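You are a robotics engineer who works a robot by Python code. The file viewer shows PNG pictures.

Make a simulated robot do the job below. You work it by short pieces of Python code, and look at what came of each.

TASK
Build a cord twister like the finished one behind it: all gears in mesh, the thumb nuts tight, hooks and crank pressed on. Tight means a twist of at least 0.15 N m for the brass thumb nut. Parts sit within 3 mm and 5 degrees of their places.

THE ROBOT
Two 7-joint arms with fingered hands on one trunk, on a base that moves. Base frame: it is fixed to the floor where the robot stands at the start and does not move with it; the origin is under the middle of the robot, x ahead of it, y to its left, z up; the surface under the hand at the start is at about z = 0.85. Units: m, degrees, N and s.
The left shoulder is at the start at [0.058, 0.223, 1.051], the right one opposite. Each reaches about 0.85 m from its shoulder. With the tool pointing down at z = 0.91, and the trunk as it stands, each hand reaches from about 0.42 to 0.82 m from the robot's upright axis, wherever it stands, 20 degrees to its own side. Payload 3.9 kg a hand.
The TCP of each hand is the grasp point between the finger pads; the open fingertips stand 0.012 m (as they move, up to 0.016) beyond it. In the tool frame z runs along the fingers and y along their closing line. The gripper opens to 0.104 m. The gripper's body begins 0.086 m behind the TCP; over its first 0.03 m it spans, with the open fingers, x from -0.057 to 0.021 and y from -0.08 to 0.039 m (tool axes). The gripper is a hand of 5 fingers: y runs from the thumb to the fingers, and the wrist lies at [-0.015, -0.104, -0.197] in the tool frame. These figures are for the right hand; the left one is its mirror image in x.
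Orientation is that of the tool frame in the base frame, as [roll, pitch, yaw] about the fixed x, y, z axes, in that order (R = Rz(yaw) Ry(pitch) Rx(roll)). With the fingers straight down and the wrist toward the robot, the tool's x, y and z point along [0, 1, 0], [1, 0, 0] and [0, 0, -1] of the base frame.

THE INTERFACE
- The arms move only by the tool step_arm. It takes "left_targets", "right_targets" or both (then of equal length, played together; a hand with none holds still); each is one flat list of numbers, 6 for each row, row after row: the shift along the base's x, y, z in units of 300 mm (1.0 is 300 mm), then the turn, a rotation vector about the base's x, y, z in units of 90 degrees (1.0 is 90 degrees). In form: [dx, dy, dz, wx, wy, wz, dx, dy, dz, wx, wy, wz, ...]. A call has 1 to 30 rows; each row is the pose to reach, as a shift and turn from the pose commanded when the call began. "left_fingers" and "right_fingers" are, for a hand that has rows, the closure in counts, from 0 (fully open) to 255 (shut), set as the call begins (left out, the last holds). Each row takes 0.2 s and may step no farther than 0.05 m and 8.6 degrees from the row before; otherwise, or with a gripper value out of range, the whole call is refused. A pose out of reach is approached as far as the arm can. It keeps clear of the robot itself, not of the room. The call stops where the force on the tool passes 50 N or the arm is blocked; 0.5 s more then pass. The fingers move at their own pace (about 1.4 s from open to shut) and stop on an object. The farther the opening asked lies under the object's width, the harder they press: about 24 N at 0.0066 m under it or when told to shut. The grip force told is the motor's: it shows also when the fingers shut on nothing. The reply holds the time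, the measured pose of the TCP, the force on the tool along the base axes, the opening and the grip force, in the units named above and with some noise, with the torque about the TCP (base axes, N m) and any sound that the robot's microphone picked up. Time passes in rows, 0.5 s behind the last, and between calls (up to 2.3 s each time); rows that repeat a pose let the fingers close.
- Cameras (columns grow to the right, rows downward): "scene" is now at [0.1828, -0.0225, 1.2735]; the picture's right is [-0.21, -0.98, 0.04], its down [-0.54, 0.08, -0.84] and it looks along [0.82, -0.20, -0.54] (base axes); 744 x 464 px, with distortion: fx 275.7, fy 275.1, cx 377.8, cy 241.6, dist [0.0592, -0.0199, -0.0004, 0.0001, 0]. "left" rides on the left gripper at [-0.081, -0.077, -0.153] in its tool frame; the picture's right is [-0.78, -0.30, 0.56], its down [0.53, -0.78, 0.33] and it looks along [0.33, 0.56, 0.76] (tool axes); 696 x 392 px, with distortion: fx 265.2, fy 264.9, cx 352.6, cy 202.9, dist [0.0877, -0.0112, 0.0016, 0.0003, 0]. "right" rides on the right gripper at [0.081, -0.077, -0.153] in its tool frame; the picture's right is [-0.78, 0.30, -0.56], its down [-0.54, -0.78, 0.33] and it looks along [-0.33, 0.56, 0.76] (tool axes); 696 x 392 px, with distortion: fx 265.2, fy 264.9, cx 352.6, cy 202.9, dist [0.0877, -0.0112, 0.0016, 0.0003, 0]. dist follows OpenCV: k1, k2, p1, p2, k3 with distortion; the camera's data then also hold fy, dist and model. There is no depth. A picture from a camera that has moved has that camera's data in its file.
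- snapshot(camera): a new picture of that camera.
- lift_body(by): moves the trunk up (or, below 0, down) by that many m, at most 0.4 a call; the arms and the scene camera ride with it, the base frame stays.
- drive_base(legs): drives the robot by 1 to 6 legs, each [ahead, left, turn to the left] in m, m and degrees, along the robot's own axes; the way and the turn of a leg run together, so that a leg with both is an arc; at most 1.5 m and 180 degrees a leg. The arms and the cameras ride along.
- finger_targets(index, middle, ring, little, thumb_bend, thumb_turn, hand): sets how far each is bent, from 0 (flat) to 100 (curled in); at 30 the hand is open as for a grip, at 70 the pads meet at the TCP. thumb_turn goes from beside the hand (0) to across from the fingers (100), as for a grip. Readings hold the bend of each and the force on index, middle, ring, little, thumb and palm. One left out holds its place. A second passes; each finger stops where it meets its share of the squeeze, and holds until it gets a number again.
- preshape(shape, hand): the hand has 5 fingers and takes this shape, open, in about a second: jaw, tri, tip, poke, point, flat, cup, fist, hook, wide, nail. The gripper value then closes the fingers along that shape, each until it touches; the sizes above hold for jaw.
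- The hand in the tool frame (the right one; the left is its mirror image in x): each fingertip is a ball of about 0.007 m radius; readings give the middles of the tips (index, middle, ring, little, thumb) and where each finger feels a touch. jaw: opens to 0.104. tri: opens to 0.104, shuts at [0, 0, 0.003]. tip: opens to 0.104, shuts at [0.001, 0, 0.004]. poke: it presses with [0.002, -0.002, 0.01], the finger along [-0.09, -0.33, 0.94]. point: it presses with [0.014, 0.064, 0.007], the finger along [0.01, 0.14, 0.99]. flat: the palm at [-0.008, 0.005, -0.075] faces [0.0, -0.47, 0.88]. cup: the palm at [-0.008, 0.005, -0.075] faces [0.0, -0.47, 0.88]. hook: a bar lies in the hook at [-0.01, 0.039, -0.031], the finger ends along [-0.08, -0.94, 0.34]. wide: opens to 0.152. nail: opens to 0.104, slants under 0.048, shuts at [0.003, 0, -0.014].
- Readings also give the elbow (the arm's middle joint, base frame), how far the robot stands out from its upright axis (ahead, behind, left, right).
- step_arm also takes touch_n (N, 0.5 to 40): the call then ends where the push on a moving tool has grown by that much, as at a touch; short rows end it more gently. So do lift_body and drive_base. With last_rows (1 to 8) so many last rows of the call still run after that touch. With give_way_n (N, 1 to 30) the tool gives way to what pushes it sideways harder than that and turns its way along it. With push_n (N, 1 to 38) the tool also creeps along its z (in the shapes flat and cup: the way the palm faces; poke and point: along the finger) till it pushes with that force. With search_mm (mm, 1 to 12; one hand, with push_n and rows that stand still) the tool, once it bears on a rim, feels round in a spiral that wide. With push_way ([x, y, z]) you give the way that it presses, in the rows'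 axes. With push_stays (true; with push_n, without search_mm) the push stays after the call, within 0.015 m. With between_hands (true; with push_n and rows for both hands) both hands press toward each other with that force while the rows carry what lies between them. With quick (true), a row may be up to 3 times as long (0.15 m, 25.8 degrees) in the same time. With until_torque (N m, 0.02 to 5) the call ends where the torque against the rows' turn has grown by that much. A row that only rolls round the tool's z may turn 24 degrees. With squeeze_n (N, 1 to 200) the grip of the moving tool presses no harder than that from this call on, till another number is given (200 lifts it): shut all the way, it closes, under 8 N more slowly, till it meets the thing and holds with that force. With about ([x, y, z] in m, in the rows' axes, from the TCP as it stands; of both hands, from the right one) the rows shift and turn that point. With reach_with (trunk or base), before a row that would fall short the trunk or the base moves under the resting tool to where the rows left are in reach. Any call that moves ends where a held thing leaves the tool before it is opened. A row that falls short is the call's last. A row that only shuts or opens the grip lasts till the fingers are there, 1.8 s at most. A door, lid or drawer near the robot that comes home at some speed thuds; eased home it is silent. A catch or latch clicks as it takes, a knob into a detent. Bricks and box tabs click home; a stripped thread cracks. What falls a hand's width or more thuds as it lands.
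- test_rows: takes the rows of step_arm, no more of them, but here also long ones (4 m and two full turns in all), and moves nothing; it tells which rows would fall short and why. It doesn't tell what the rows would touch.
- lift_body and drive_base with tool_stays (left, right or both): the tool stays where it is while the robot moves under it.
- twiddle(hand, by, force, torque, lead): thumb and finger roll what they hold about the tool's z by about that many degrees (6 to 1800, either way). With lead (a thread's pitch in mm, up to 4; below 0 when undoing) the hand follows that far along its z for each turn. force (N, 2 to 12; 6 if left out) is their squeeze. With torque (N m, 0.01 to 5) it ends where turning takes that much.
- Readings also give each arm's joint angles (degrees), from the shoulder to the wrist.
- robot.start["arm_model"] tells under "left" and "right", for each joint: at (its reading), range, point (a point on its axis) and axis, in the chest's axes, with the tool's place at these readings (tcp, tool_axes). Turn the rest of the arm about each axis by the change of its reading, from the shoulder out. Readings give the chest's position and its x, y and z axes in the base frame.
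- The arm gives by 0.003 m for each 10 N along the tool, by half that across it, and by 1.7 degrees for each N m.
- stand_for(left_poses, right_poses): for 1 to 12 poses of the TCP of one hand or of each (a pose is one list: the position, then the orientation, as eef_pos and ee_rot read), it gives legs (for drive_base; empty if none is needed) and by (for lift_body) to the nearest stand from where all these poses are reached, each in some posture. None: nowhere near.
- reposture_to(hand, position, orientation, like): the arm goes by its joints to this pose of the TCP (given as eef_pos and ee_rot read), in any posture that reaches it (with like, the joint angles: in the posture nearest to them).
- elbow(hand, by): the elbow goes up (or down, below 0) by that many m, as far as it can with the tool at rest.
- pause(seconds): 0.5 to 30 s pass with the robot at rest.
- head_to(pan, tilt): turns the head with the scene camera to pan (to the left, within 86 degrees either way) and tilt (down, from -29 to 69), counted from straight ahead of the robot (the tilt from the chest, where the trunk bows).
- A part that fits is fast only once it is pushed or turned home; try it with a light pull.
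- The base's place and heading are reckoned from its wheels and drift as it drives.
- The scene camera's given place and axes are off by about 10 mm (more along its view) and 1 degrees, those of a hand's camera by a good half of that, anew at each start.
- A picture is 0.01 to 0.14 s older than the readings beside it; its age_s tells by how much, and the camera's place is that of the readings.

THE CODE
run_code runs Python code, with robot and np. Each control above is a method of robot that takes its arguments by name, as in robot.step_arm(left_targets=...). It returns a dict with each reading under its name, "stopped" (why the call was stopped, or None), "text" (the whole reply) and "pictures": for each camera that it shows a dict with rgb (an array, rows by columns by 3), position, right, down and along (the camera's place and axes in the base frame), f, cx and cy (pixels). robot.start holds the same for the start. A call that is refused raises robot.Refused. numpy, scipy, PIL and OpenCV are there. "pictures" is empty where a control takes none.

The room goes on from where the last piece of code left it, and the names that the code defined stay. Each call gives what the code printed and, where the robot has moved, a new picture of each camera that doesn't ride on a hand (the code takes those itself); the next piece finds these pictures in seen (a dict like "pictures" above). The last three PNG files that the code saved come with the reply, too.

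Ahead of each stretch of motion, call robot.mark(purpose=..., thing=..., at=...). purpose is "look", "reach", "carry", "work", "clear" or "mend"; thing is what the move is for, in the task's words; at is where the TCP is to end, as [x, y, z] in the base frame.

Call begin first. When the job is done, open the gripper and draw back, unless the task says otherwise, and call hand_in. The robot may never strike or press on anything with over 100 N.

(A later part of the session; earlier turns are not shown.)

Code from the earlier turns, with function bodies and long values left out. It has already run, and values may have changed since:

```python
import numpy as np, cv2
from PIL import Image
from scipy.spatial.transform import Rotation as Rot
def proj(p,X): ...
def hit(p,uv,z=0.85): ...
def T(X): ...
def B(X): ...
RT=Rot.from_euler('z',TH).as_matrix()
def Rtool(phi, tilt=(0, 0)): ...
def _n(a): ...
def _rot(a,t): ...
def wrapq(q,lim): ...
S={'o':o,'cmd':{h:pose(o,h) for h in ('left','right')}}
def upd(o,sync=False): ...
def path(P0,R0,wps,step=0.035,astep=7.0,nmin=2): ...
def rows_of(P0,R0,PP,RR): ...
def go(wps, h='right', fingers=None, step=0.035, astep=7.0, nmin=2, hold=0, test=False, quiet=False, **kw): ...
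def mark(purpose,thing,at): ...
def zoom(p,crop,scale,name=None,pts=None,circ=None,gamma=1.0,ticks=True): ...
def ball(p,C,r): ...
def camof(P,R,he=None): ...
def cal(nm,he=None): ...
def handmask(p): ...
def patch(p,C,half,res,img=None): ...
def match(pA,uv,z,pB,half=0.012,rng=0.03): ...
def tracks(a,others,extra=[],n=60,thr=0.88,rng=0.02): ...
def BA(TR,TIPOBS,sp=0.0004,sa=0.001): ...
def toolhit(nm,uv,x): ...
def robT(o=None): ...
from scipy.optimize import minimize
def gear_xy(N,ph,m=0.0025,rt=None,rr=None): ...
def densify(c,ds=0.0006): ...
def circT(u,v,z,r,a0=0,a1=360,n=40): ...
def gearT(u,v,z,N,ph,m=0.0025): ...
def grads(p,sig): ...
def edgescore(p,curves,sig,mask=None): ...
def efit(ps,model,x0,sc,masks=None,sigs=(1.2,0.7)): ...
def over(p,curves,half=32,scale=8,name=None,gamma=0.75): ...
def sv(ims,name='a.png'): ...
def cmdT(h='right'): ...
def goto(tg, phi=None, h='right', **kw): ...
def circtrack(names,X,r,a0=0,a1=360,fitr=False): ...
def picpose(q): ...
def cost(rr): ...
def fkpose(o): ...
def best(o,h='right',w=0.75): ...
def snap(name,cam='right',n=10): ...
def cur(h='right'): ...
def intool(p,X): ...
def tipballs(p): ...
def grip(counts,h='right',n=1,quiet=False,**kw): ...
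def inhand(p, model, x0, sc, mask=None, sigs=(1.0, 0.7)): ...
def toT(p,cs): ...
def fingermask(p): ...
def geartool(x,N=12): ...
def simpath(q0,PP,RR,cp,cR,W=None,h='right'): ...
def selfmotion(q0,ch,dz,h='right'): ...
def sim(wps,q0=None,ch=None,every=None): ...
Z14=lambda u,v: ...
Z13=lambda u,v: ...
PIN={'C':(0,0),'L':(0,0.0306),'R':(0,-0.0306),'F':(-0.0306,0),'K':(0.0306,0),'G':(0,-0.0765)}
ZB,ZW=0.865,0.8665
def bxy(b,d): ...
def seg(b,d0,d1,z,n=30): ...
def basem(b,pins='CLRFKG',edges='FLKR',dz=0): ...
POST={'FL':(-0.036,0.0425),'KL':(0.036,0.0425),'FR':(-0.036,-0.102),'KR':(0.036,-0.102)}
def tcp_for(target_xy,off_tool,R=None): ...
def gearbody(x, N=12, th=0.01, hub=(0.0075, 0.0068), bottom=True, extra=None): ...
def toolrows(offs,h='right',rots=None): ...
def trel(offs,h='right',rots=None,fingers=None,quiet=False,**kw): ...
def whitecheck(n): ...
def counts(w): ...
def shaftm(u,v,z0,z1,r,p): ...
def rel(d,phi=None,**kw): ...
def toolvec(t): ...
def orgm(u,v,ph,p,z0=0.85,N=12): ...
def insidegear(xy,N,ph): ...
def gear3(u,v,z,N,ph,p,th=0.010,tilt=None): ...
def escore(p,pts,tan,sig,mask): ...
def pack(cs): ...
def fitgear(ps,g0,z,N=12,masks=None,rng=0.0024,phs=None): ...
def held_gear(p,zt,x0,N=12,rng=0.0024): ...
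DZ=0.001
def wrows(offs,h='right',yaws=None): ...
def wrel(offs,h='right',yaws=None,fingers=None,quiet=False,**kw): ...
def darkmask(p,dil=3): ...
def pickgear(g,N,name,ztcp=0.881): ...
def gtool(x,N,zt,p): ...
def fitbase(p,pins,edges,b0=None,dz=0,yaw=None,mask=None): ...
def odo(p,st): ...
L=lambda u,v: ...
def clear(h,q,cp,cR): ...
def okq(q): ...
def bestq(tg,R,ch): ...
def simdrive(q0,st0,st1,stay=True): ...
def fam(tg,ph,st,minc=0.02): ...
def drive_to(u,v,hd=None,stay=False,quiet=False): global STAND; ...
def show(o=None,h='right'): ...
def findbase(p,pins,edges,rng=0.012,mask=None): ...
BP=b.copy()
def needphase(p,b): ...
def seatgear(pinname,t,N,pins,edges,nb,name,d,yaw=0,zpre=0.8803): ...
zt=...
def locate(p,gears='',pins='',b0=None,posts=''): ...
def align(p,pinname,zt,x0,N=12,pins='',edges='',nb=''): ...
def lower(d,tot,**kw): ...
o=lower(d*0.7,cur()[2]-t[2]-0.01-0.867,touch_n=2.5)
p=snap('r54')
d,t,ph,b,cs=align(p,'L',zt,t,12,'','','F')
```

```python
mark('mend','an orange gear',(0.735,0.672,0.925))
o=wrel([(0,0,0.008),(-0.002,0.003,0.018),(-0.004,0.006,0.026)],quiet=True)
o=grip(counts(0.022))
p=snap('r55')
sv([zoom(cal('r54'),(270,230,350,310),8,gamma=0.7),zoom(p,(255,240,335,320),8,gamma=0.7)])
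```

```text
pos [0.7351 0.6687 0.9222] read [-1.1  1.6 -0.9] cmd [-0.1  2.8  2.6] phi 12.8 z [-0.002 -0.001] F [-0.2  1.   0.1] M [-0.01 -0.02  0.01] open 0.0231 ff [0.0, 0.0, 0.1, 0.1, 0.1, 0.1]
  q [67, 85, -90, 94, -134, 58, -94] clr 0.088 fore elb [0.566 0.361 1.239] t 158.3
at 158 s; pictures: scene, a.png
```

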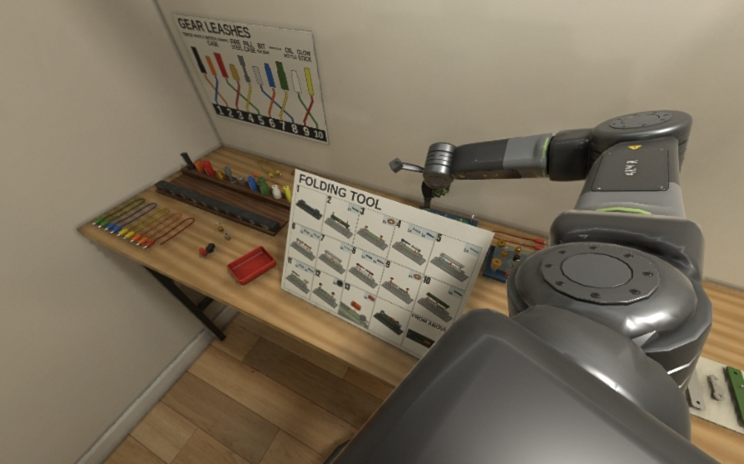

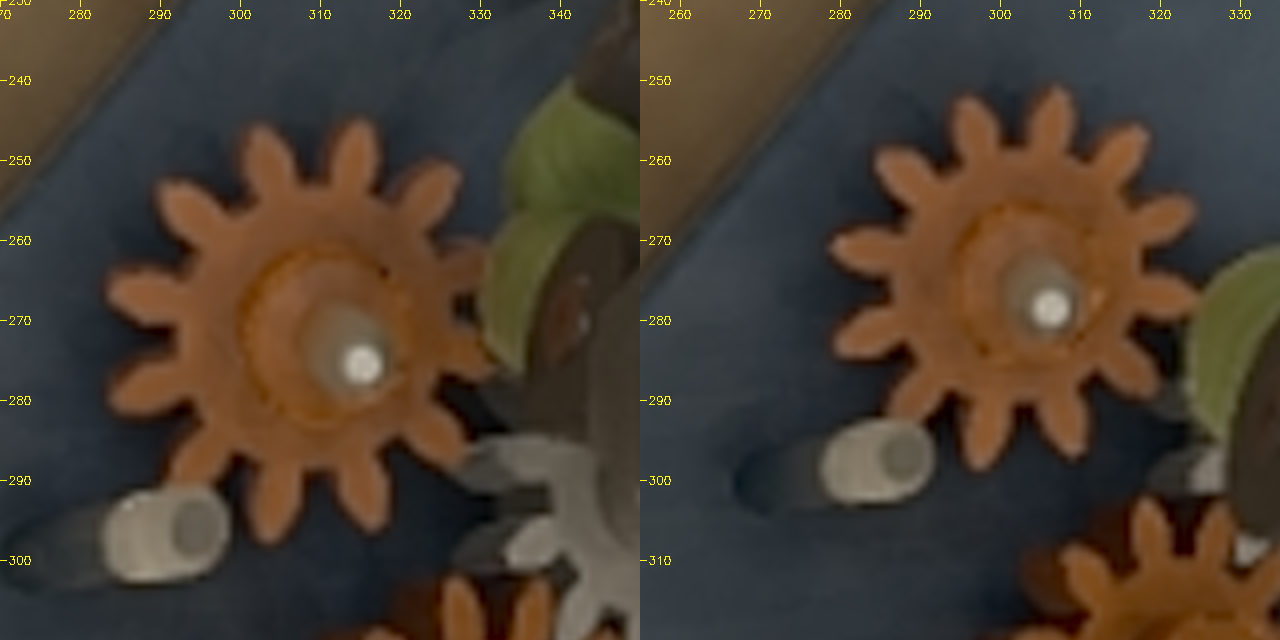

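```python
def tiltgear(x,N=12):
    Rg=Rot.from_rotvec(np.radians([x[4],x[5],0])).as_matrix(); return [c@Rg.T+x[:3] for c in (gearT(0,0,0,N,x[3]),circT(0,0,0.0075,0.0068,n=40),circT(0,0,0.023,0.003,n=20))],Rg
ps=[cal('r54'),cal('r55')]; ms=[darkmask(q) for q in ps]
X0=T(hit(ps[0],(308,271.5),0.881)[0]); print(X0, _n(T(ps[0]['position'])-X0))
res=[]
for ph in (0,8,15,23):
    x_,s=efit(ps,lambda x,p:tiltgear(x)[0],[*X0,ph,-17,-22],[6e-4,6e-4,1.5e-3,3,4,4],ms,sigs=(1.2,0.8,0.6)); res.append((s,x_))
s,xg=max(res,key=lambda r:r[0]); cs,Rg=tiltgear(xg); ax=Rg[:,2]; print(xg.round(4),s,'axis',ax.round(3),'tilt',np.degrees(np.arccos(ax[2])),'dir',np.degrees(np.arctan2(ax[1],ax[0])))
bt=gearT(0,0,-0.01,12,xg[3])@Rg.T+xg[:3]; print('lowest',bt[bt[:,2].argmin()],'bore',xg[:3]-0.01*ax,'pin',bxy(b,PIN['L']),'shaft top',xg[:3]+0.0245*ax)
sv([over(q,cs,36,8) for q in ps])
```

```text
[0.72114941 0.67476996 0.881     ] [-0.35613657  0.26256051  0.896788  ]
[  0.7213   0.6751   0.8831  -1.8951 -14.4754 -27.0853] 0.6635597940955392 axis [-0.45   0.241  0.86 ] tilt 30.710784584193252 dir 151.87833510052803
lowest [0.71278792 0.68030044 0.86557639] bore [0.72576556 0.67268141 0.87450842] pin [0.73341084 0.66763442] shaft top [0.71022623 0.6809862  0.90417001]
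at 158 s; pictures: a.png
```

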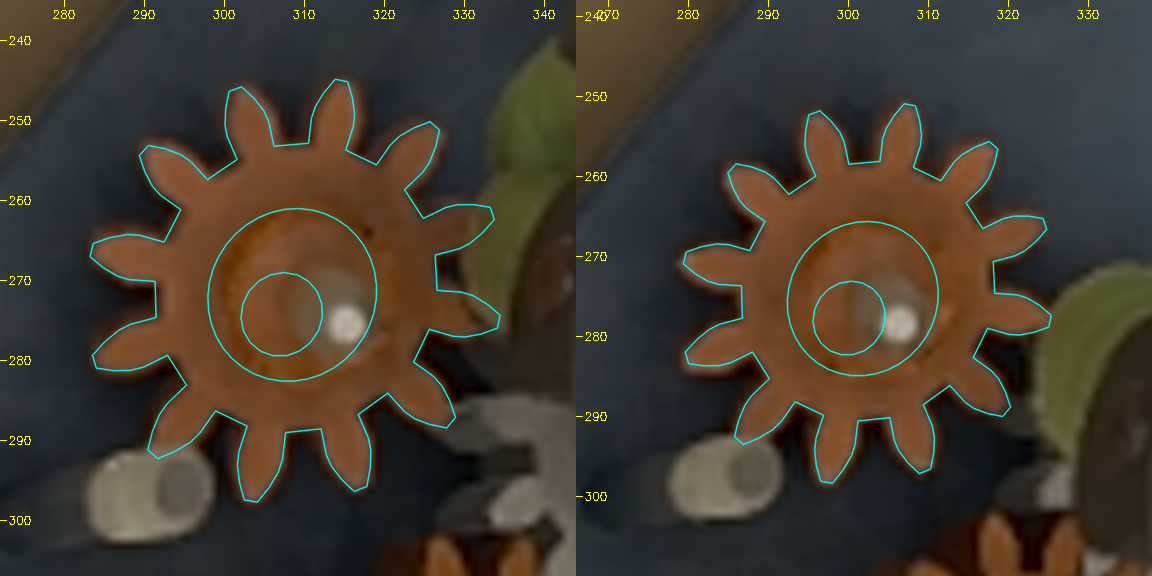

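```python
tipuv=[np.array([314.6,275.2]),np.array([305.6,278.0])]; sc=np.array([5e-4,5e-4,1e-3,2,3,3]); x0=np.array([0.7213,0.6751,0.883,-2,-5,-22])
def f(z):
    x=x0+z*sc; cs,Rg=tiltgear(x); top=x[:3]+0.0235*Rg[:,2]
    return -sum(edgescore(q,cs[:2],0.7,m) for q,m in zip(ps,ms))+0.02*sum(((proj(q,B(top))[0]-u)**2).sum() for q,u in zip(ps,tipuv))
z=np.zeros(6)
for _ in range(2): z=minimize(f,z,method='Nelder-Mead',options=dict(initial_simplex=np.vstack([z,z+np.eye(6)]),maxiter=900,xatol=0.02,fatol=1e-6)).x
xg=x0+z*sc; cs,Rg=tiltgear(xg); ax=Rg[:,2]; print(xg.round(4),'axis',ax.round(3),'tilt',np.degrees(np.arccos(ax[2])),'dir',np.degrees(np.arctan2(ax[1],ax[0])))
bt=gearT(0,0,-0.01,12,xg[3])@Rg.T+xg[:3]; pin=bxy(b,PIN['L']); print('lowest',bt[bt[:,2].argmin()],'highest',bt[bt[:,2].argmax()],'bore',xg[:3]-0.01*ax,'pin',pin,'shaft top',xg[:3]+0.0245*ax,'post FL',bxy(b,POST['FL']))
c0=xg[:3]-0.01*ax; print('bottom face z at pin',c0[2]-((pin-c0[:2])@ax[:2])/ax[2])
sv([over(q,cs,36,8) for q in ps])
```

```text
[  0.7209   0.6753   0.8841  -1.1365  -6.0229 -21.7248] axis [-0.369  0.102  0.924] tilt 22.544212040739584 dir 164.5048035543244
lowest [0.70835174 0.67480619 0.86836098] highest [0.7407901  0.67371059 0.88145879] bore [0.72457092 0.67425839 0.87490989] pin [0.73341084 0.66763442] shaft top [0.71182452 0.67779212 0.90677353] post FL [0.69722522 0.67916746]
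bottom face z at pin 0.8791807276955926
at 158 s; pictures: a.png
```

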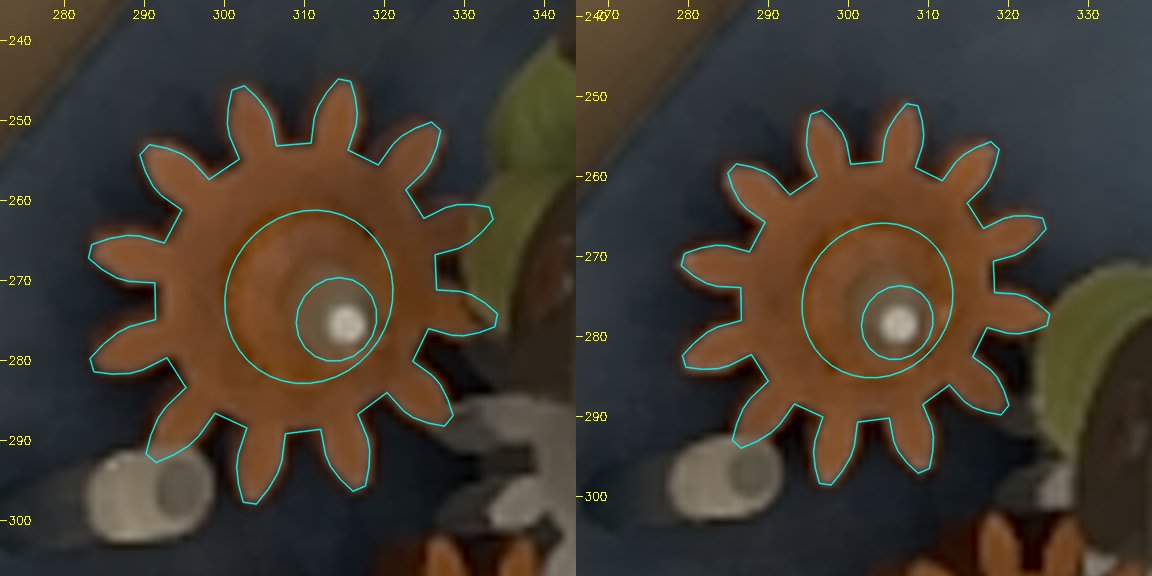

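```python
AIM=np.array([-0.0005,-0.0004])
vd=_n(T(ps[0]['position'])-xg[:3]); xg[:3]-=vd*0.0023/vd[2]
def Raxis(ax,phi):
    z=-_n(ax); y=np.array([np.cos(np.radians(phi)),np.sin(np.radians(phi)),0]); y=_n(y-z*(z@y)); return RT@np.c_[np.cross(y,z),y,z]
for ph in (60,74):
    Rn=Raxis(ax,ph); hov=xg[:3]+0.043*ax
    print(ph,hov); sim([(cur()+[-0.01,0.004,0.004],Raxis(_n(ax+[0,0,1]),(13+ph)/2)),(hov,Rn),(xg[:3]+0.0205*ax,Rn)])
Rn=Raxis(ax,70); off=cmdT()-cur()
mark('mend','an orange gear',xg[:3]+0.0205*ax)
o=go([(cmdT()+[-0.012,0.004,0.004],Raxis(_n(ax+[0,0,1]),42)),(hov+off,Rn)],fingers=counts(0.018),astep=6)
p=snap('r56'); zoom(p,(260,200,400,340),6,'a.png',circ=[proj(p,B(c)) for c in tiltgear(xg)[0]],gamma=0.7);
```

```text
60 [0.70591611 0.6790081  0.92155984]
  end [  62.   88.  -95.  100. -157.   38. -122.] elbow [0.562 0.345 1.241] worst (0.058, 'fore') err 0.000 margin j5 7 min|q6| 38 maxdq 3
74 [0.70591611 0.6790081  0.92155984]
  end [  63.   89.  -94.   97. -142.   30. -146.] elbow [0.561 0.341 1.244] worst (0.068, 'cam') err 0.000 margin j5 20 min|q6| 30 maxdq 5
pos [0.7073 0.6798 0.9244] read [-0.4  0.8  0. ] cmd [-1.5  2.  -0.2] phi 70.9 z [ 0.373 -0.098] F [-0.1 -0.1 -1.3] M [-0.03  0.03  0.01] open 0.0148 ff [0.0, 0.0, 0.0, 0.0, 0.0, 0.0]
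  q [62, 90, -90, 102, -144, 35, -142] clr 0.068 cam elb [0.559 0.333 1.25 ] t 161.2
at 161 s; pictures: scene, a.png
```

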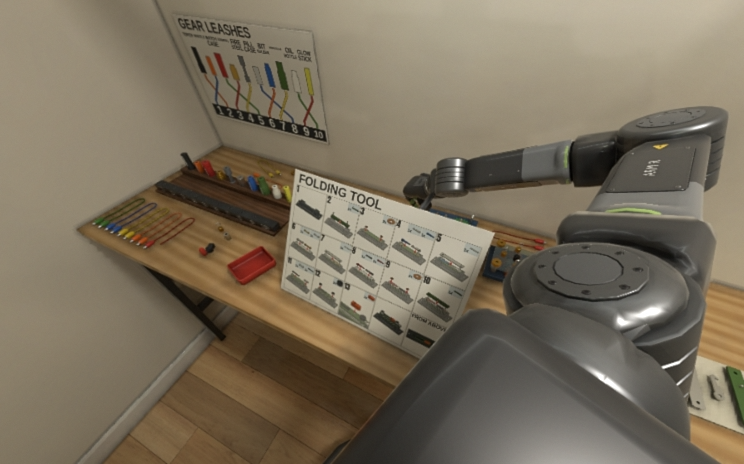

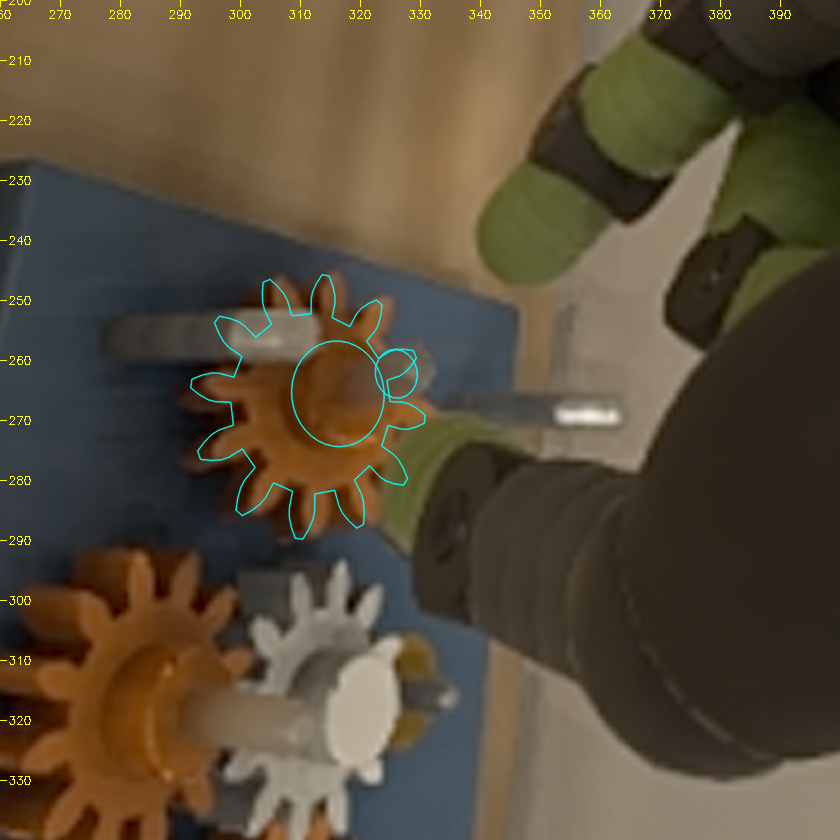

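```python
def tie(p,gears='F',b0=None):
    b0=BP if b0 is None else b0; b_,cs_,msg=locate(p,gears,'',b0); q=dict(p); sh=B([b0[0]-b_[0],b0[1]-b_[1],0]); q['position']=p['position']+sh; q['pose']=(p['pose'][0]+sh,p['pose'][1]); print(msg); return q
BP[:2]=[0.7336,0.6376]
ps=[tie(cal(n)) for n in ('r54','r55','r56')]; ms=[darkmask(q) for q in ps]
tipuv=[np.array([314.6,275.2]),np.array([305.6,278.0]),np.array([328.6,261.3])]; x0=xg.copy()
z=np.zeros(6)
for _ in range(3): z=minimize(f,z,method='Nelder-Mead',options=dict(initial_simplex=np.vstack([z,z+np.eye(6)]),maxiter=900,xatol=0.02,fatol=1e-6)).x
xg=x0+z*sc; cs,Rg=tiltgear(xg); ax=Rg[:,2]; print(xg.round(4),'axis',ax.round(3),'tilt',np.degrees(np.arccos(ax[2])),'dir',np.degrees(np.arctan2(ax[1],ax[0])))
bt=gearT(0,0,-0.01,12,xg[3])@Rg.T+xg[:3]; print('lowest',bt[bt[:,2].argmin()]); pinch=xg[:3]+0.0165*ax; print('pinch in tool',intool(ps[2],pinch),'axis in tool',ps[2]['pose'][1].T@B(ax))
sv([over(q,cs,32,7) for q in ps])
```

```text
F[ 0.3 -0.4] ph19.1 s0.68
 F[-0.1 -0.1] ph18.6 s0.68
 F[ 1.9 -0.2] ph18.5 s0.66
[  0.7212   0.6752   0.883   -1.0337  -6.1332 -21.8619] axis [-0.372  0.104  0.922] tilt 22.705925026999918 dir 164.32890296787878
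lowest [0.70874658 0.67466718 0.86714173]
pinch in tool [ 0.00065788 -0.000569    0.02807825] axis in tool [ 0.00124809  0.00664791 -0.99997712]
at 161 s; pictures: a.png
```

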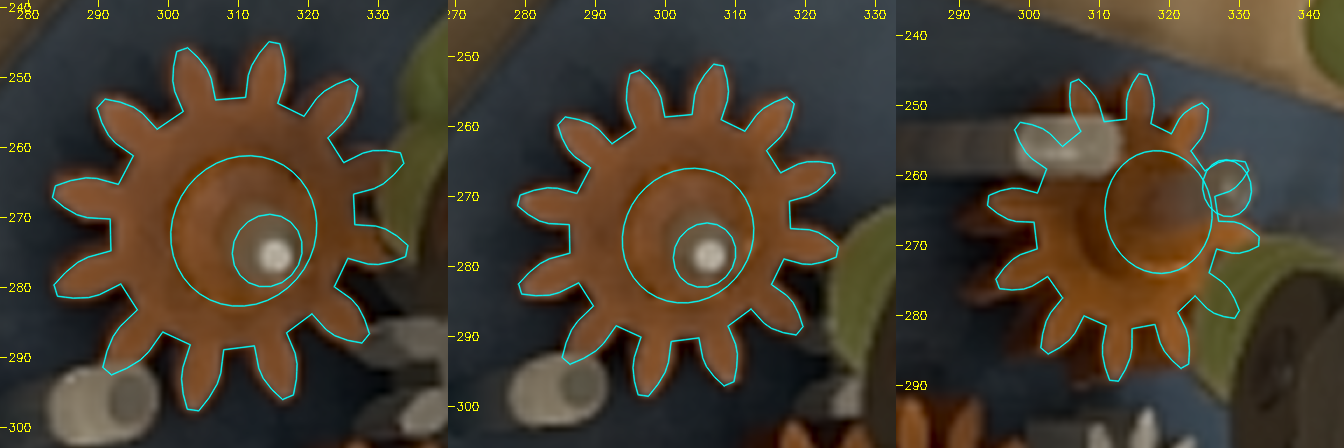

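```python
d=np.array([0.0007+0.0005,-0.0002,0.0238])
o=trel([d*[1,1,a] for a in (0.25,0.55,0.8,0.93,1.0)],touch_n=2.5)
def refit(name,ztop):
    p=snap(name); P,R=p['pose']; ex,ey,ez=T(R[:,0]),T(R[:,1]),T(R[:,2]); c0=T(P)+ez*ztop; m=darkmask(p)
    def mod(x,p):
        cs,Rg=tiltgear(np.r_[c0+ex*x[0]+ey*x[1],x[2],xg[4:]]); return cs[:2]
    x_,s=max([efit([p],mod,[a,b_,xg[3]],[4e-4,4e-4,2],[m],sigs=(0.9,0.65)) for a in(-0.0015,0,0.0015) for b_ in (-0.0015,0.0005)],key=lambda r:r[1]); print('in tool',x_.round(4),round(s,2)); return x_,over(p,mod(x_,p),36,7)
zt=0.0281+0.0165-0.0238
x_,a=refit('r57',zt)
if not o['stopped'] and abs(x_[0]-AIM[0])<0.0008 and abs(x_[1]-AIM[1])<0.002:
    o=grip(255,squeeze_n=5); print(o['right_fingertips'],o.get('right_touch')); x_,a2=refit('r58',zt); sv([a,a2])
else: sv([a])
```

```text
pos [0.7141 0.6782 0.9004] read [-0.7  1.8 -1.1] cmd [-0.6  1.3  1.4] phi 70.9 z [ 0.372 -0.097] F [-0.2 -0.1  0.5] M [ 0.    0.   -0.02] open 0.0148 ff [0.0, 0.1, 0.0, 0.0, 0.0, 0.0]
  q [60, 88, -92, 98, -148, 32, -138] clr 0.071 fore elb [0.561 0.342 1.243] t 162.8
in tool [-0.0018  0.0003 -0.4675] 0.36
at 163 s; pictures: scene, a.png
```

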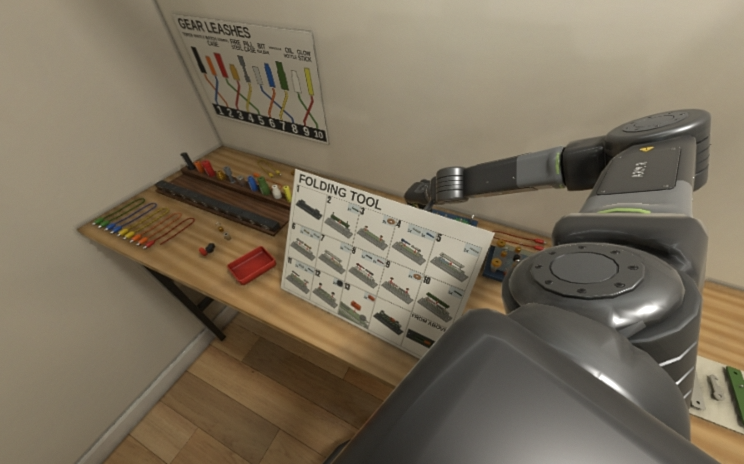

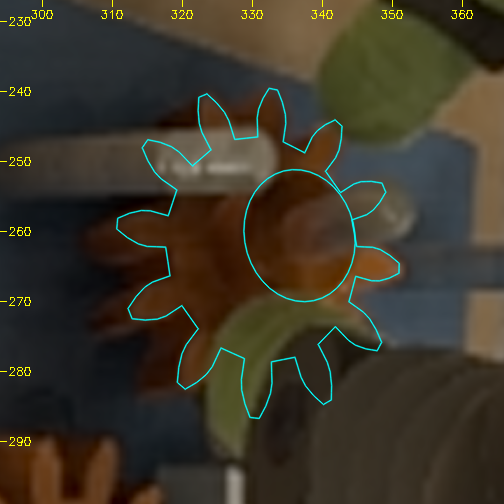

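```python
zt=0.0200
o=trel([(-0.0007,0.0003,0)]*2,quiet=True); x_,a=refit('r58',zt)
if abs(x_[0]-AIM[0])<0.0011:
    o=grip(255,squeeze_n=5); print(o['right_fingertips'],o.get('right_touch')); x_,a2=refit('r59',zt); sv([a,a2])
else: sv([a])
```

```text
in tool [-0.0004 -0.0006 -0.6217] 0.36
pos [0.7154 0.6788 0.9011] read [-0.3  1.7 -2. ] cmd [-1.2  0.8  0.9] phi 70.9 z [ 0.372 -0.097] F [-0.2 -0.1  0.5] M [-0.   -0.01 -0.04] open 0.0 ff [6.4, 0.1, 0.1, 0.0, 6.4, 0.0]
  q [60, 88, -92, 98, -148, 32, -138] clr 0.072 fore elb [0.561 0.342 1.243] t 164.6
[[0.0022, 0.0058, 0.005], [-0.0084, -0.0041, -0.0525], [-0.0248, -0.0063, -0.0594], [-0.0367, -0.0087, -0.0657], [0.0005, -0.0111, 0.0029]] [[0.0026, 0.001, 0.0036], None, None, None, [-0.0007, -0.005, 0.0039]]
in tool [ 0.0002 -0.0022 10.4677] 0.34
at 165 s; pictures: scene, a.png
```

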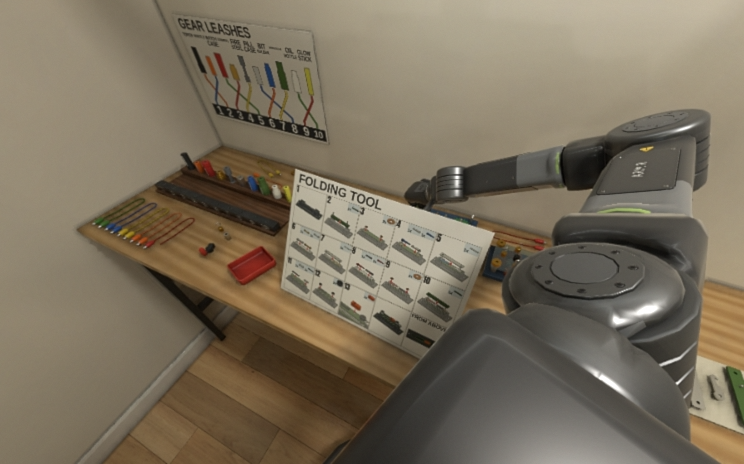

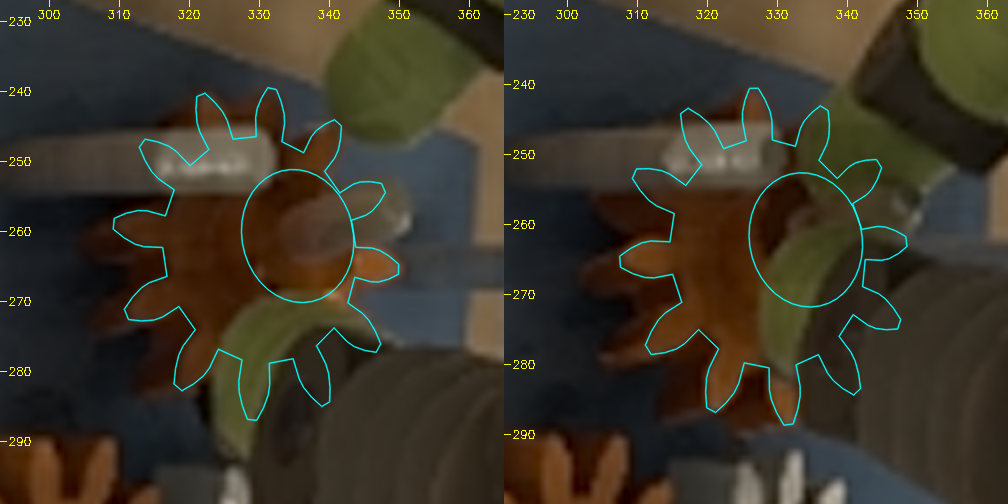

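```python
def holding(o=None,f=1.5): o=o or S['o']; return o['right_finger forces'][0]>f and o['right_finger forces'][4]>f
BP[:2]=[0.7336,0.6376]; tg=tcp_for(bxy(BP,PIN['L']),(0.0002,-0.0022),Rtool(16.5)); off=cmdT()-cur(); c=cur()
mark('mend','an orange gear',(*tg,0.898))
w=[(c+[0.002,0,0.012],S['cmd']['right'][1]),((0.728,0.672,0.92),Raxis(_n(ax+[0,0,2]),42)),((*tg,0.9135),16.5)]
o=go([(np.array(a)+off,b_) for a,b_ in w],step=0.008,astep=6,touch_n=3); print(o['right_fingertips'][0],o['right_fingertips'][4],o.get('right_touch'))
p=snap('r60'); d,t,ph,b,cs=align(p,'L',zt,(0.0002,-0.0022),12,'','','F')
zoom(p,(265,210,390,345),6,'a.png',circ=[proj(p,B(c)) for c in cs+basem(b,'K','LF',DZ)],gamma=0.7);
```

```text
pos [0.7344 0.6675 0.9137] read [-0.3  1.1 -1.6] cmd [-0.3  1.7  0.8] phi 16.6 z [ 0.006 -0.005] F [ 0.3 -0.5 -0.5] M [ 0.01 -0.02 -0.03] open 0.0 ff [7.8, 0.1, 0.1, 0.0, 7.9, 0.0]
  q [61, 86, -86, 94, -136, 54, -96] clr 0.085 fore elb [0.565 0.358 1.237] t 167.6
[0.0024, 0.0042, 0.0043] [0.0007, -0.012, 0.0034] [[0.0014, -0.0011, 0.0044], None, None, None, [0.0013, -0.0073, 0.004]]
base [0.7334 0.6372]  F[-0.2 -0.4] ph18.3 s0.68 | held [ 0.0003 -0.0037  0.02  ] phase 15.1 0.44 bottom z 0.8837 MOVE mm [2.07 0.9 ]
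at 168 s; pictures: scene, a.png
```

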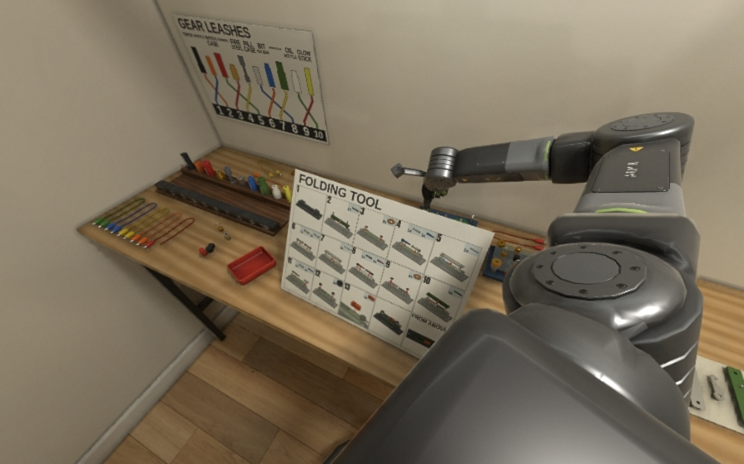

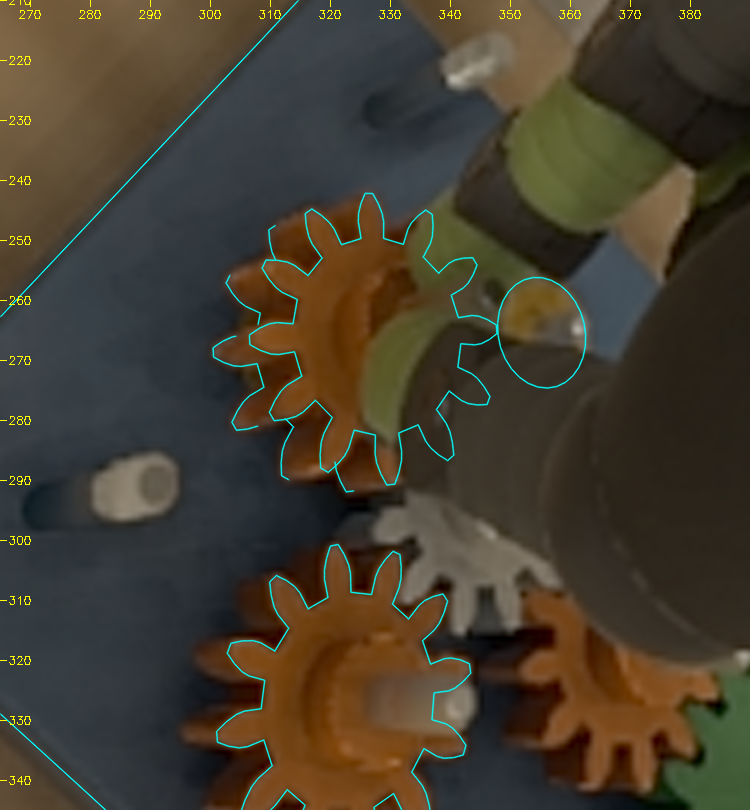

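```python
def seatgear(pinname,t,N,nb,name,d,yaw=0,pins='',tries=3):
    G=lambda:cur()[2]-t[2]-0.01
    dz=0.8795-G(); o=wrel([(d[0]*0.7,d[1]*0.7,dz*0.6),(d[0],d[1],dz)],yaws=[yaw*0.7,yaw],touch_n=2.5,quiet=True)
    for i in range(tries):
        if not holding(): print('LOST'); break
        p=snap(name+'%da'%i); d,t,ph,b,cs=align(p,pinname,zt,t,N,pins,'',nb)
        if np.linalg.norm(d)>0.003: break
        if np.linalg.norm(d)>0.0011:
            o=wrel([(d[0]*0.85,d[1]*0.85,0)]*2,quiet=True); p=snap(name+'%db'%i); d,t,ph,b,cs=align(p,pinname,zt,t,N,pins,'',nb)
        o=lower(d*0.7,G()-0.867,touch_n=1.8); print(o.get('right_touch'))
        p=snap(name+'%dc'%i); d,t,ph,b,cs=align(p,pinname,zt,t,N,pins,'',nb)
        if G()<0.8735 or not holding() or i==tries-1: break
        o=wrel([(0,0,0.0012),(d[0]*0.85,d[1]*0.85,0.0022),(d[0]*0.85,d[1]*0.85,0.0022)],quiet=True)
    zoom(p,(265,200,390,340),5,'a.png',circ=[proj(p,B(c)) for c in cs],gamma=0.7)
    return d,t,ph,b
d,t,ph,b=seatgear('L',t,12,'F','r61',d,2.0,tries=2)
```

```text
base [0.7338 0.6368]  F[ 0.2 -0.8] ph19.0 s0.68 | held [ 0.0003 -0.0038  0.02  ] phase 16.2 0.43 bottom z 0.8798 MOVE mm [0.26 0.24]
pos [0.7365 0.6693 0.9057] read [-0.3  1.8 -1.7] cmd [-0.1  0.6 -0.6] phi 18.3 z [ 0.005 -0.005] F [0.1 0.1 0.9] M [ 0.01 -0.03  0.02] open 0.0 ff [7.5, 0.0, 0.0, 0.1, 7.3, 0.1]
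  q [60, 85, -86, 92, -136, 52, -98] clr 0.085 fore elb [0.566 0.36  1.235] t 170.2
  STOPPED: stopped in row 6 (right hand): the force on the tool changed by as much as was asked; the commanded pose now l
[[0.001, -0.0007, 0.0044], None, None, None, [0.0014, -0.0059, 0.0042]]
base [0.7334 0.6378]  F[-0.2  0.2] ph19.0 s0.68 | held [-0.0001 -0.0036  0.02  ] phase 17.2 0.45 bottom z 0.8757 MOVE mm [-0.21  0.16]
base [0.7337 0.6373]  F[ 0.1 -0.3] ph19.3 s0.69 | held [ 0.     -0.0038  0.02  ] phase 17.2 0.44 bottom z 0.8781 MOVE mm [0.18 0.32]
pos [0.7366 0.6693 0.8974] read [-0.1  0.9 -2. ] cmd [-0.3  1.  -1.2] phi 18.3 z [ 0.006 -0.006] F [-0.4 -0.1  1.7] M [ 0.01 -0.03  0.  ] open 0.0 ff [7.0, 0.1, 0.0, 0.0, 7.1, 0.1]
  q [59, 84, -86, 92, -136, 51, -97] clr 0.083 fore elb [0.566 0.363 1.232] t 173.1
[[0.001, 0.0, 0.0041], None, None, None, [0.0007, -0.0056, 0.0037]]
base [0.7339 0.6379]  F[0.3 0.3] ph19.3 s0.69 | held [-0.0002 -0.0031  0.02  ] phase 17.7 0.46 bottom z 0.8674 MOVE mm [-0.38  0.3 ]
at 173 s; pictures: scene, a.png
```

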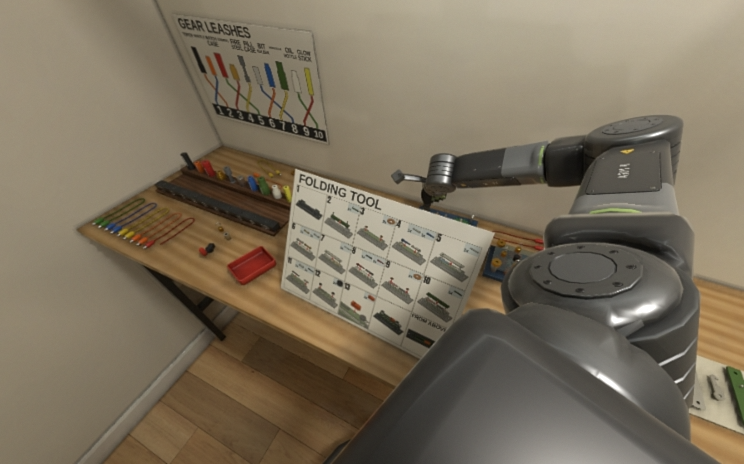

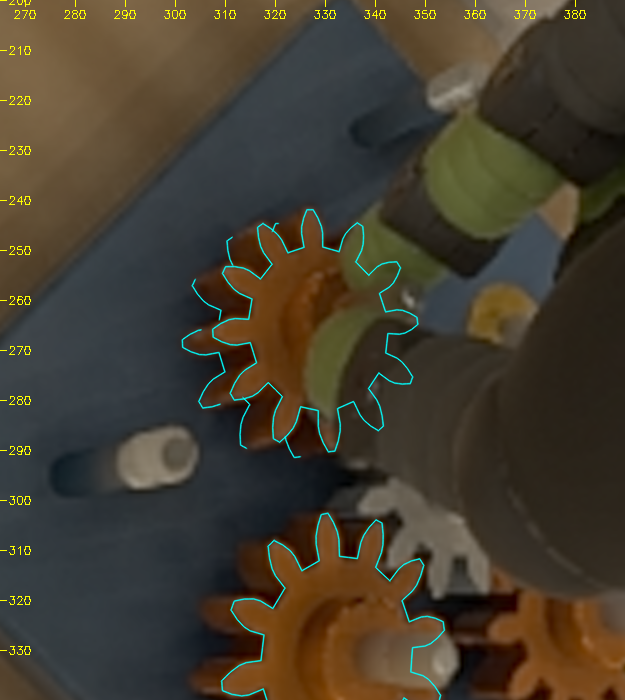

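```python
mark('clear','an orange gear',(0.737,0.669,0.93))
o=grip(counts(0.019),quiet=True)
o=rel([0,0,0.032],None,step=0.012,quiet=True)
p=snap('r62'); b,cs,msg=locate(p,'FL'); print(b,msg)
a=zoom(p,(265,215,385,345),5,circ=[proj(p,B(c)) for c in cs],gamma=0.7)
def cylm(u,v,z0,z1,r,p,ri=None,bottom=True):
    d=T(p['position'])[:2]-[u,v]; a=np.degrees(np.arctan2(d[1],d[0])); cs=[circT(u,v,z1,r,n=40)]
    if ri: cs.append(circT(u,v,z1,ri,n=24))
    if bottom: cs.append(circT(u,v,z0,r,a-85,a+85,20))
    return cs+shaftm(u,v,z0,z1,r,p)
ps=[cal(n) for n in ('r14','r19','r28','r39')]; X0=T(hit(ps[0],(143.2,152),0.87)[0]); print(X0,[proj(q,B(X0))[0].round(0) for q in ps])
x_,s=efit(ps[:2],lambda x,p:cylm(x[0],x[1],0.8505,x[2],x[3],p,x[4]),[*X0,0.007,0.0033],[6e-4,6e-4,1e-3,3e-4,2e-4]); print(x_,s)
sv([a]+[over(q,cylm(x_[0],x_[1],0.8505,x_[2],x_[3],q,x_[4]),25,13) for q in ps[:2]])
X0=T(hit(ps[0],(141,83.5),0.858)[0]); xn,s=efit(ps[:2],lambda x,p:cylm(x[0],x[1],0.8505,x[2],x[3],p,x[4]),[*X0,0.011,0.0033],[6e-4,6e-4,1e-3,3e-4,2e-4]); print('nut',xn,s)
```

```text
[0.73388434 0.63807509 0.9       ]  F[0.2 0.4] ph19.3 s0.68 L[0.4 0.6] ph18.4 s0.64
[0.64380116 0.72077476 0.87      ] [array([143., 152.]), array([139., 191.]), array([ 52., 224.]), array([-43., 193.])]
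[0.64450254 0.72096208 0.86980248 0.00710678 0.00317062] 0.5291850893448381
nut [0.66118346 0.78165801 0.85870239 0.01101322 0.00313939] 0.6228893930517604
at 176 s; pictures: scene, a.png
```

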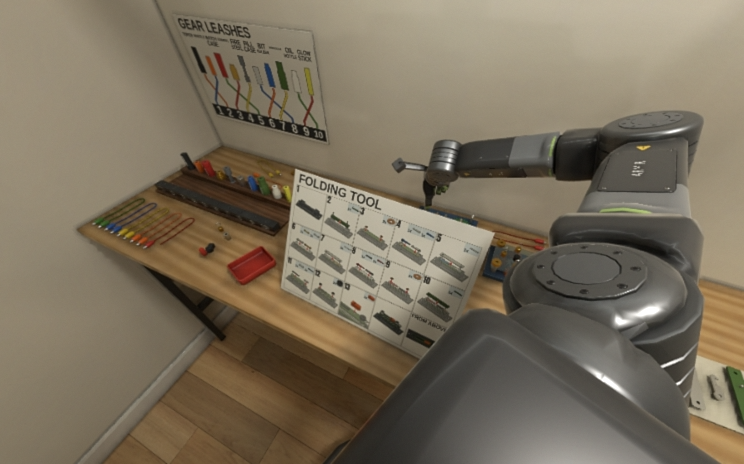

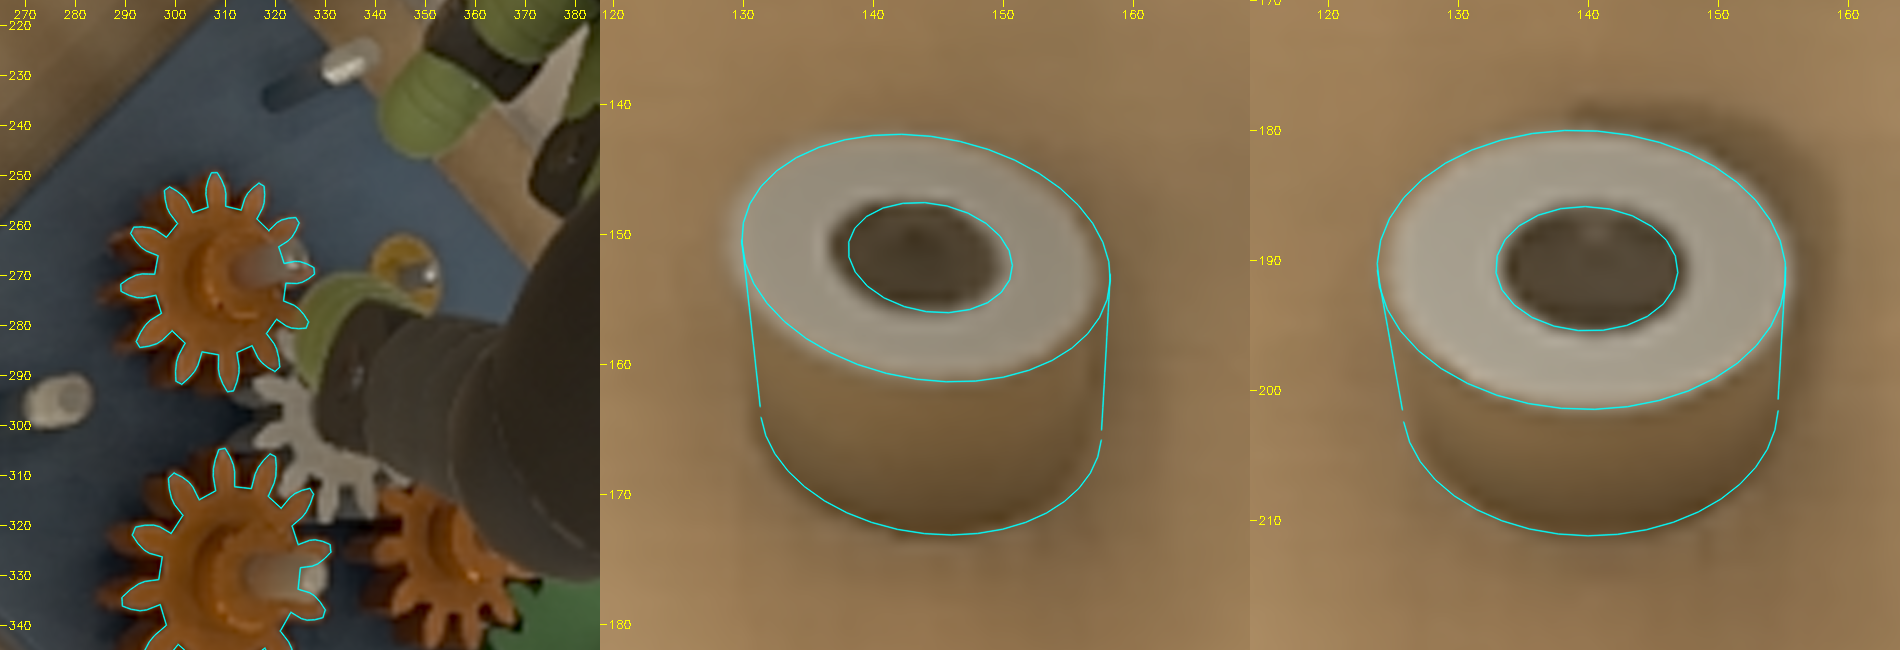

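```python
def tieb(n,b0,yaw,pins,gears=''):
    p=cal(n); b_,cs_,msg=locate(p,gears,pins,np.r_[b0,yaw]); 
    # express the camera in base coordinates (origin at middle pin, z kept)
    Rz=_rot(np.array([0,0,1.]),-np.radians(yaw)); q=dict(p); q['position']=Rz@(p['position']-B([b_[0],b_[1],0]))
    for k in('right','down','along'): q[k]=Rz@p[k]
    return q
Q={n:tieb(n,(0.7337,0.6338),0.25,pins) for n,pins in (('r13','CLRG'),('r14','CLFK'),('r15','LF'),('r19','LFK'),('r29','LFKG'),('r31','LFK'),('r35','LFK'),('r39','LFK'))}
Q.update({n:tieb(n,(0.7336,0.6376),0.9,pins,gs) for n,pins,gs in (('r44','LK','RG'),('r47','LK','F'),('r56','','F'),('r62','','FL'))})
def postm(u,v,zt_,p,z0=0.866): 
    d=T(p['position'])[:2]-[u,v]; a=np.degrees(np.arctan2(d[1],d[0]))
    return [circT(u,v,zt_-0.001,0.003,a+90,a+270,16),circT(u,v,z0,0.003,a-80,a+80,12)]+shaftm(u,v,z0,zt_-0.001,0.003,p)+shaftm(u,v,zt_-0.013,zt_-0.001,0.003,p)
ims=[]; POSTFIT={}
for k,ns in (('FL',('r14','r15','r19','r47','r56','r62')),('KL',('r14','r15','r19','r29','r47','r62')),('FR',('r13','r14','r39','r44')),('KR',('r13','r39','r44'))):
    qs=[Q[n] for n in ns]; x_,s=efit(qs,lambda x,p:postm(x[0],x[1],x[2],p),[*POST[k],0.900],[5e-4,5e-4,1e-3],sigs=(0.9,0.65)); print(k,x_.round(4),round(s,2)); POSTFIT[k]=x_
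    ims.append(np.hstack([over(q,postm(*x_,q),22,7) for q in qs[-3:]]))
Image.fromarray(np.vstack([np.hstack(ims[:2]),np.hstack(ims[2:])])).save('a.png')
```

```text
FL [-0.0358  0.0421  0.9002] 0.66
KL [0.0365 0.0423 0.8997] 0.52
FR [-0.0359 -0.1019  0.9005] 0.63
KR [ 0.0364 -0.1014  0.8988] 0.5
at 176 s; pictures: a.png
```

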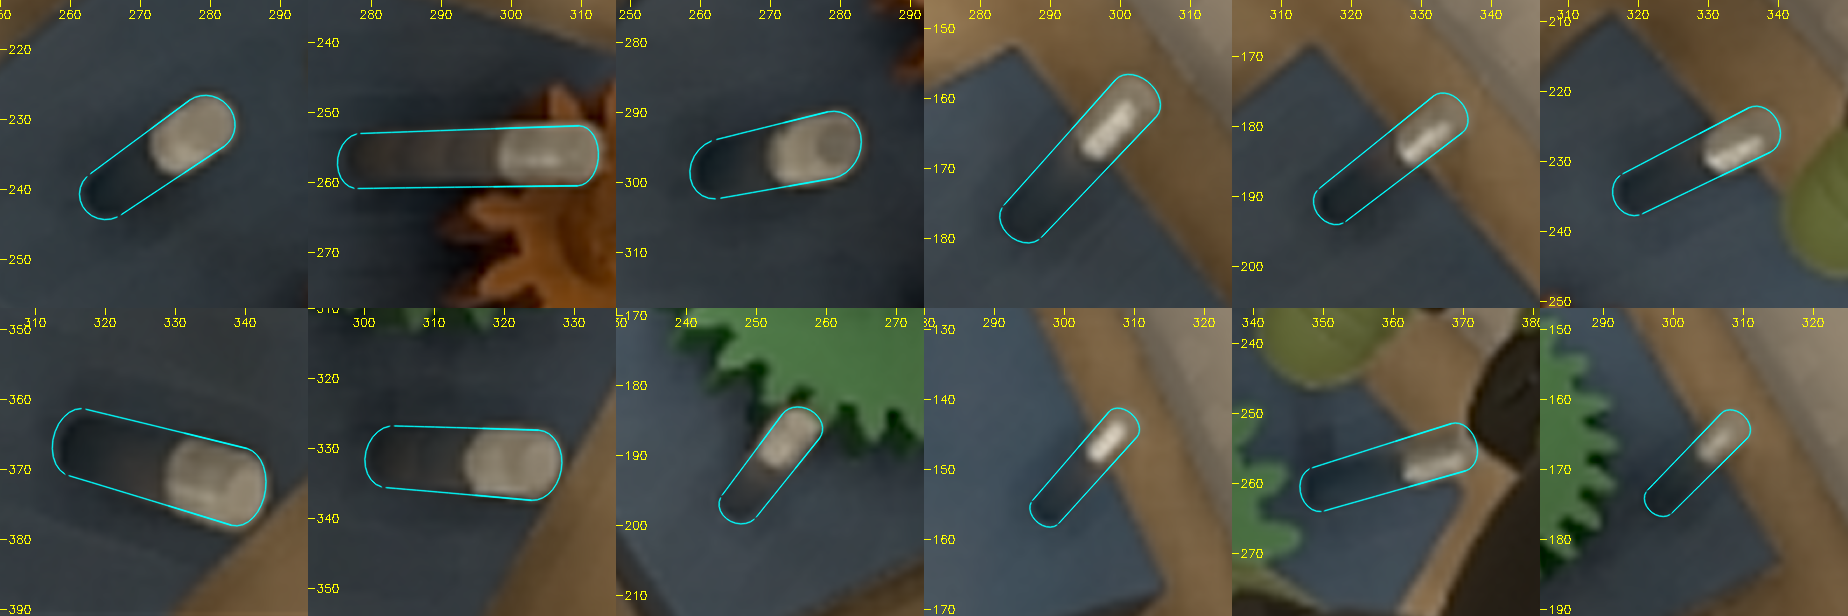

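```python
POST={'FL':(-0.036,0.0421),'KL':(0.0362,0.0421),'FR':(-0.036,-0.1017),'KR':(0.0362,-0.1017)}
def fitcyl(p,c0,z0,z1,r,ri=None,rng=0.003,mask=None,bottom=True):
    m=darkmask(p) if mask is None else mask; k=pack(cylm(c0[0],c0[1],z0,z1,r,p,ri,bottom)); st=0.0008 if rng<0.006 else 0.0012
    c=sorted([(escore(p,k[0]+[du,dv,0],k[1],0.8 if rng<0.006 else 1.1,m),du,dv) for du in np.arange(-rng,rng+1e-6,st) for dv in np.arange(-rng,rng+1e-6,st)],reverse=True); out=[]
    for _,du,dv in c[:3]:
        r_=minimize(lambda x:-escore(p,k[0]+[du+x[0]*4e-4,dv+x[1]*4e-4,0],k[1],0.65,m)/len(k[0]),np.zeros(2),method='Nelder-Mead',options=dict(initial_simplex=[[0,0],[1,0],[0,1]],xatol=0.03,fatol=1e-6)); out.append((np.array([c0[0]+du+r_.x[0]*4e-4,c0[1]+dv+r_.x[1]*4e-4]),-r_.fun))
    return max(out,key=lambda r:r[1])
SP=dict(z0=0.8505,z1=0.8702,r=0.007,ri=0.0032)
w=[((0.70,0.70,0.935),32),((0.650,0.722,0.912),45),((0.644,0.725,0.889),45)]; sim(w+[((0.644,0.725,0.868),45)])
mark('reach','a spacer',(0.644,0.725,0.8685))
o=go(w,fingers=counts(0.027),step=0.025)
p=snap('r63'); g,s=fitcyl(p,(0.644,0.725),**SP,rng=0.005); print(g,s,intool(p,(*g,0.8645)))
over(p,cylm(*g,SP['z0'],SP['z1'],0.007,p,0.0032),40,7,'a.png');
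```

```text
end [  56.   81.  -87.   99. -143.   41. -106.] elbow [0.568 0.379 1.218] worst (0.034, 'cam') err 0.000 margin j5 21 min|q6| 41 maxdq 3
pos [0.6449 0.7243 0.8895] read [-0.7  0.7 -1.2] cmd [-0.9  0.7 -0.5] phi 45.3 z [-0.002  0.003] F [-0.3 -0.3  0.9] M [-0.04 -0.02 -0.02] open 0.0248 ff [0.0, 0.0, 0.1, 0.0, 0.0, 0.1]
  q [56, 83, -85, 101, -140, 43, -110] clr 0.041 cam elb [0.567 0.37  1.226] t 177.7
[0.64353594 0.72356383] 0.39748125347080154 [ 0.00036948 -0.00148373  0.02498708]
at 178 s; pictures: scene, a.png
```

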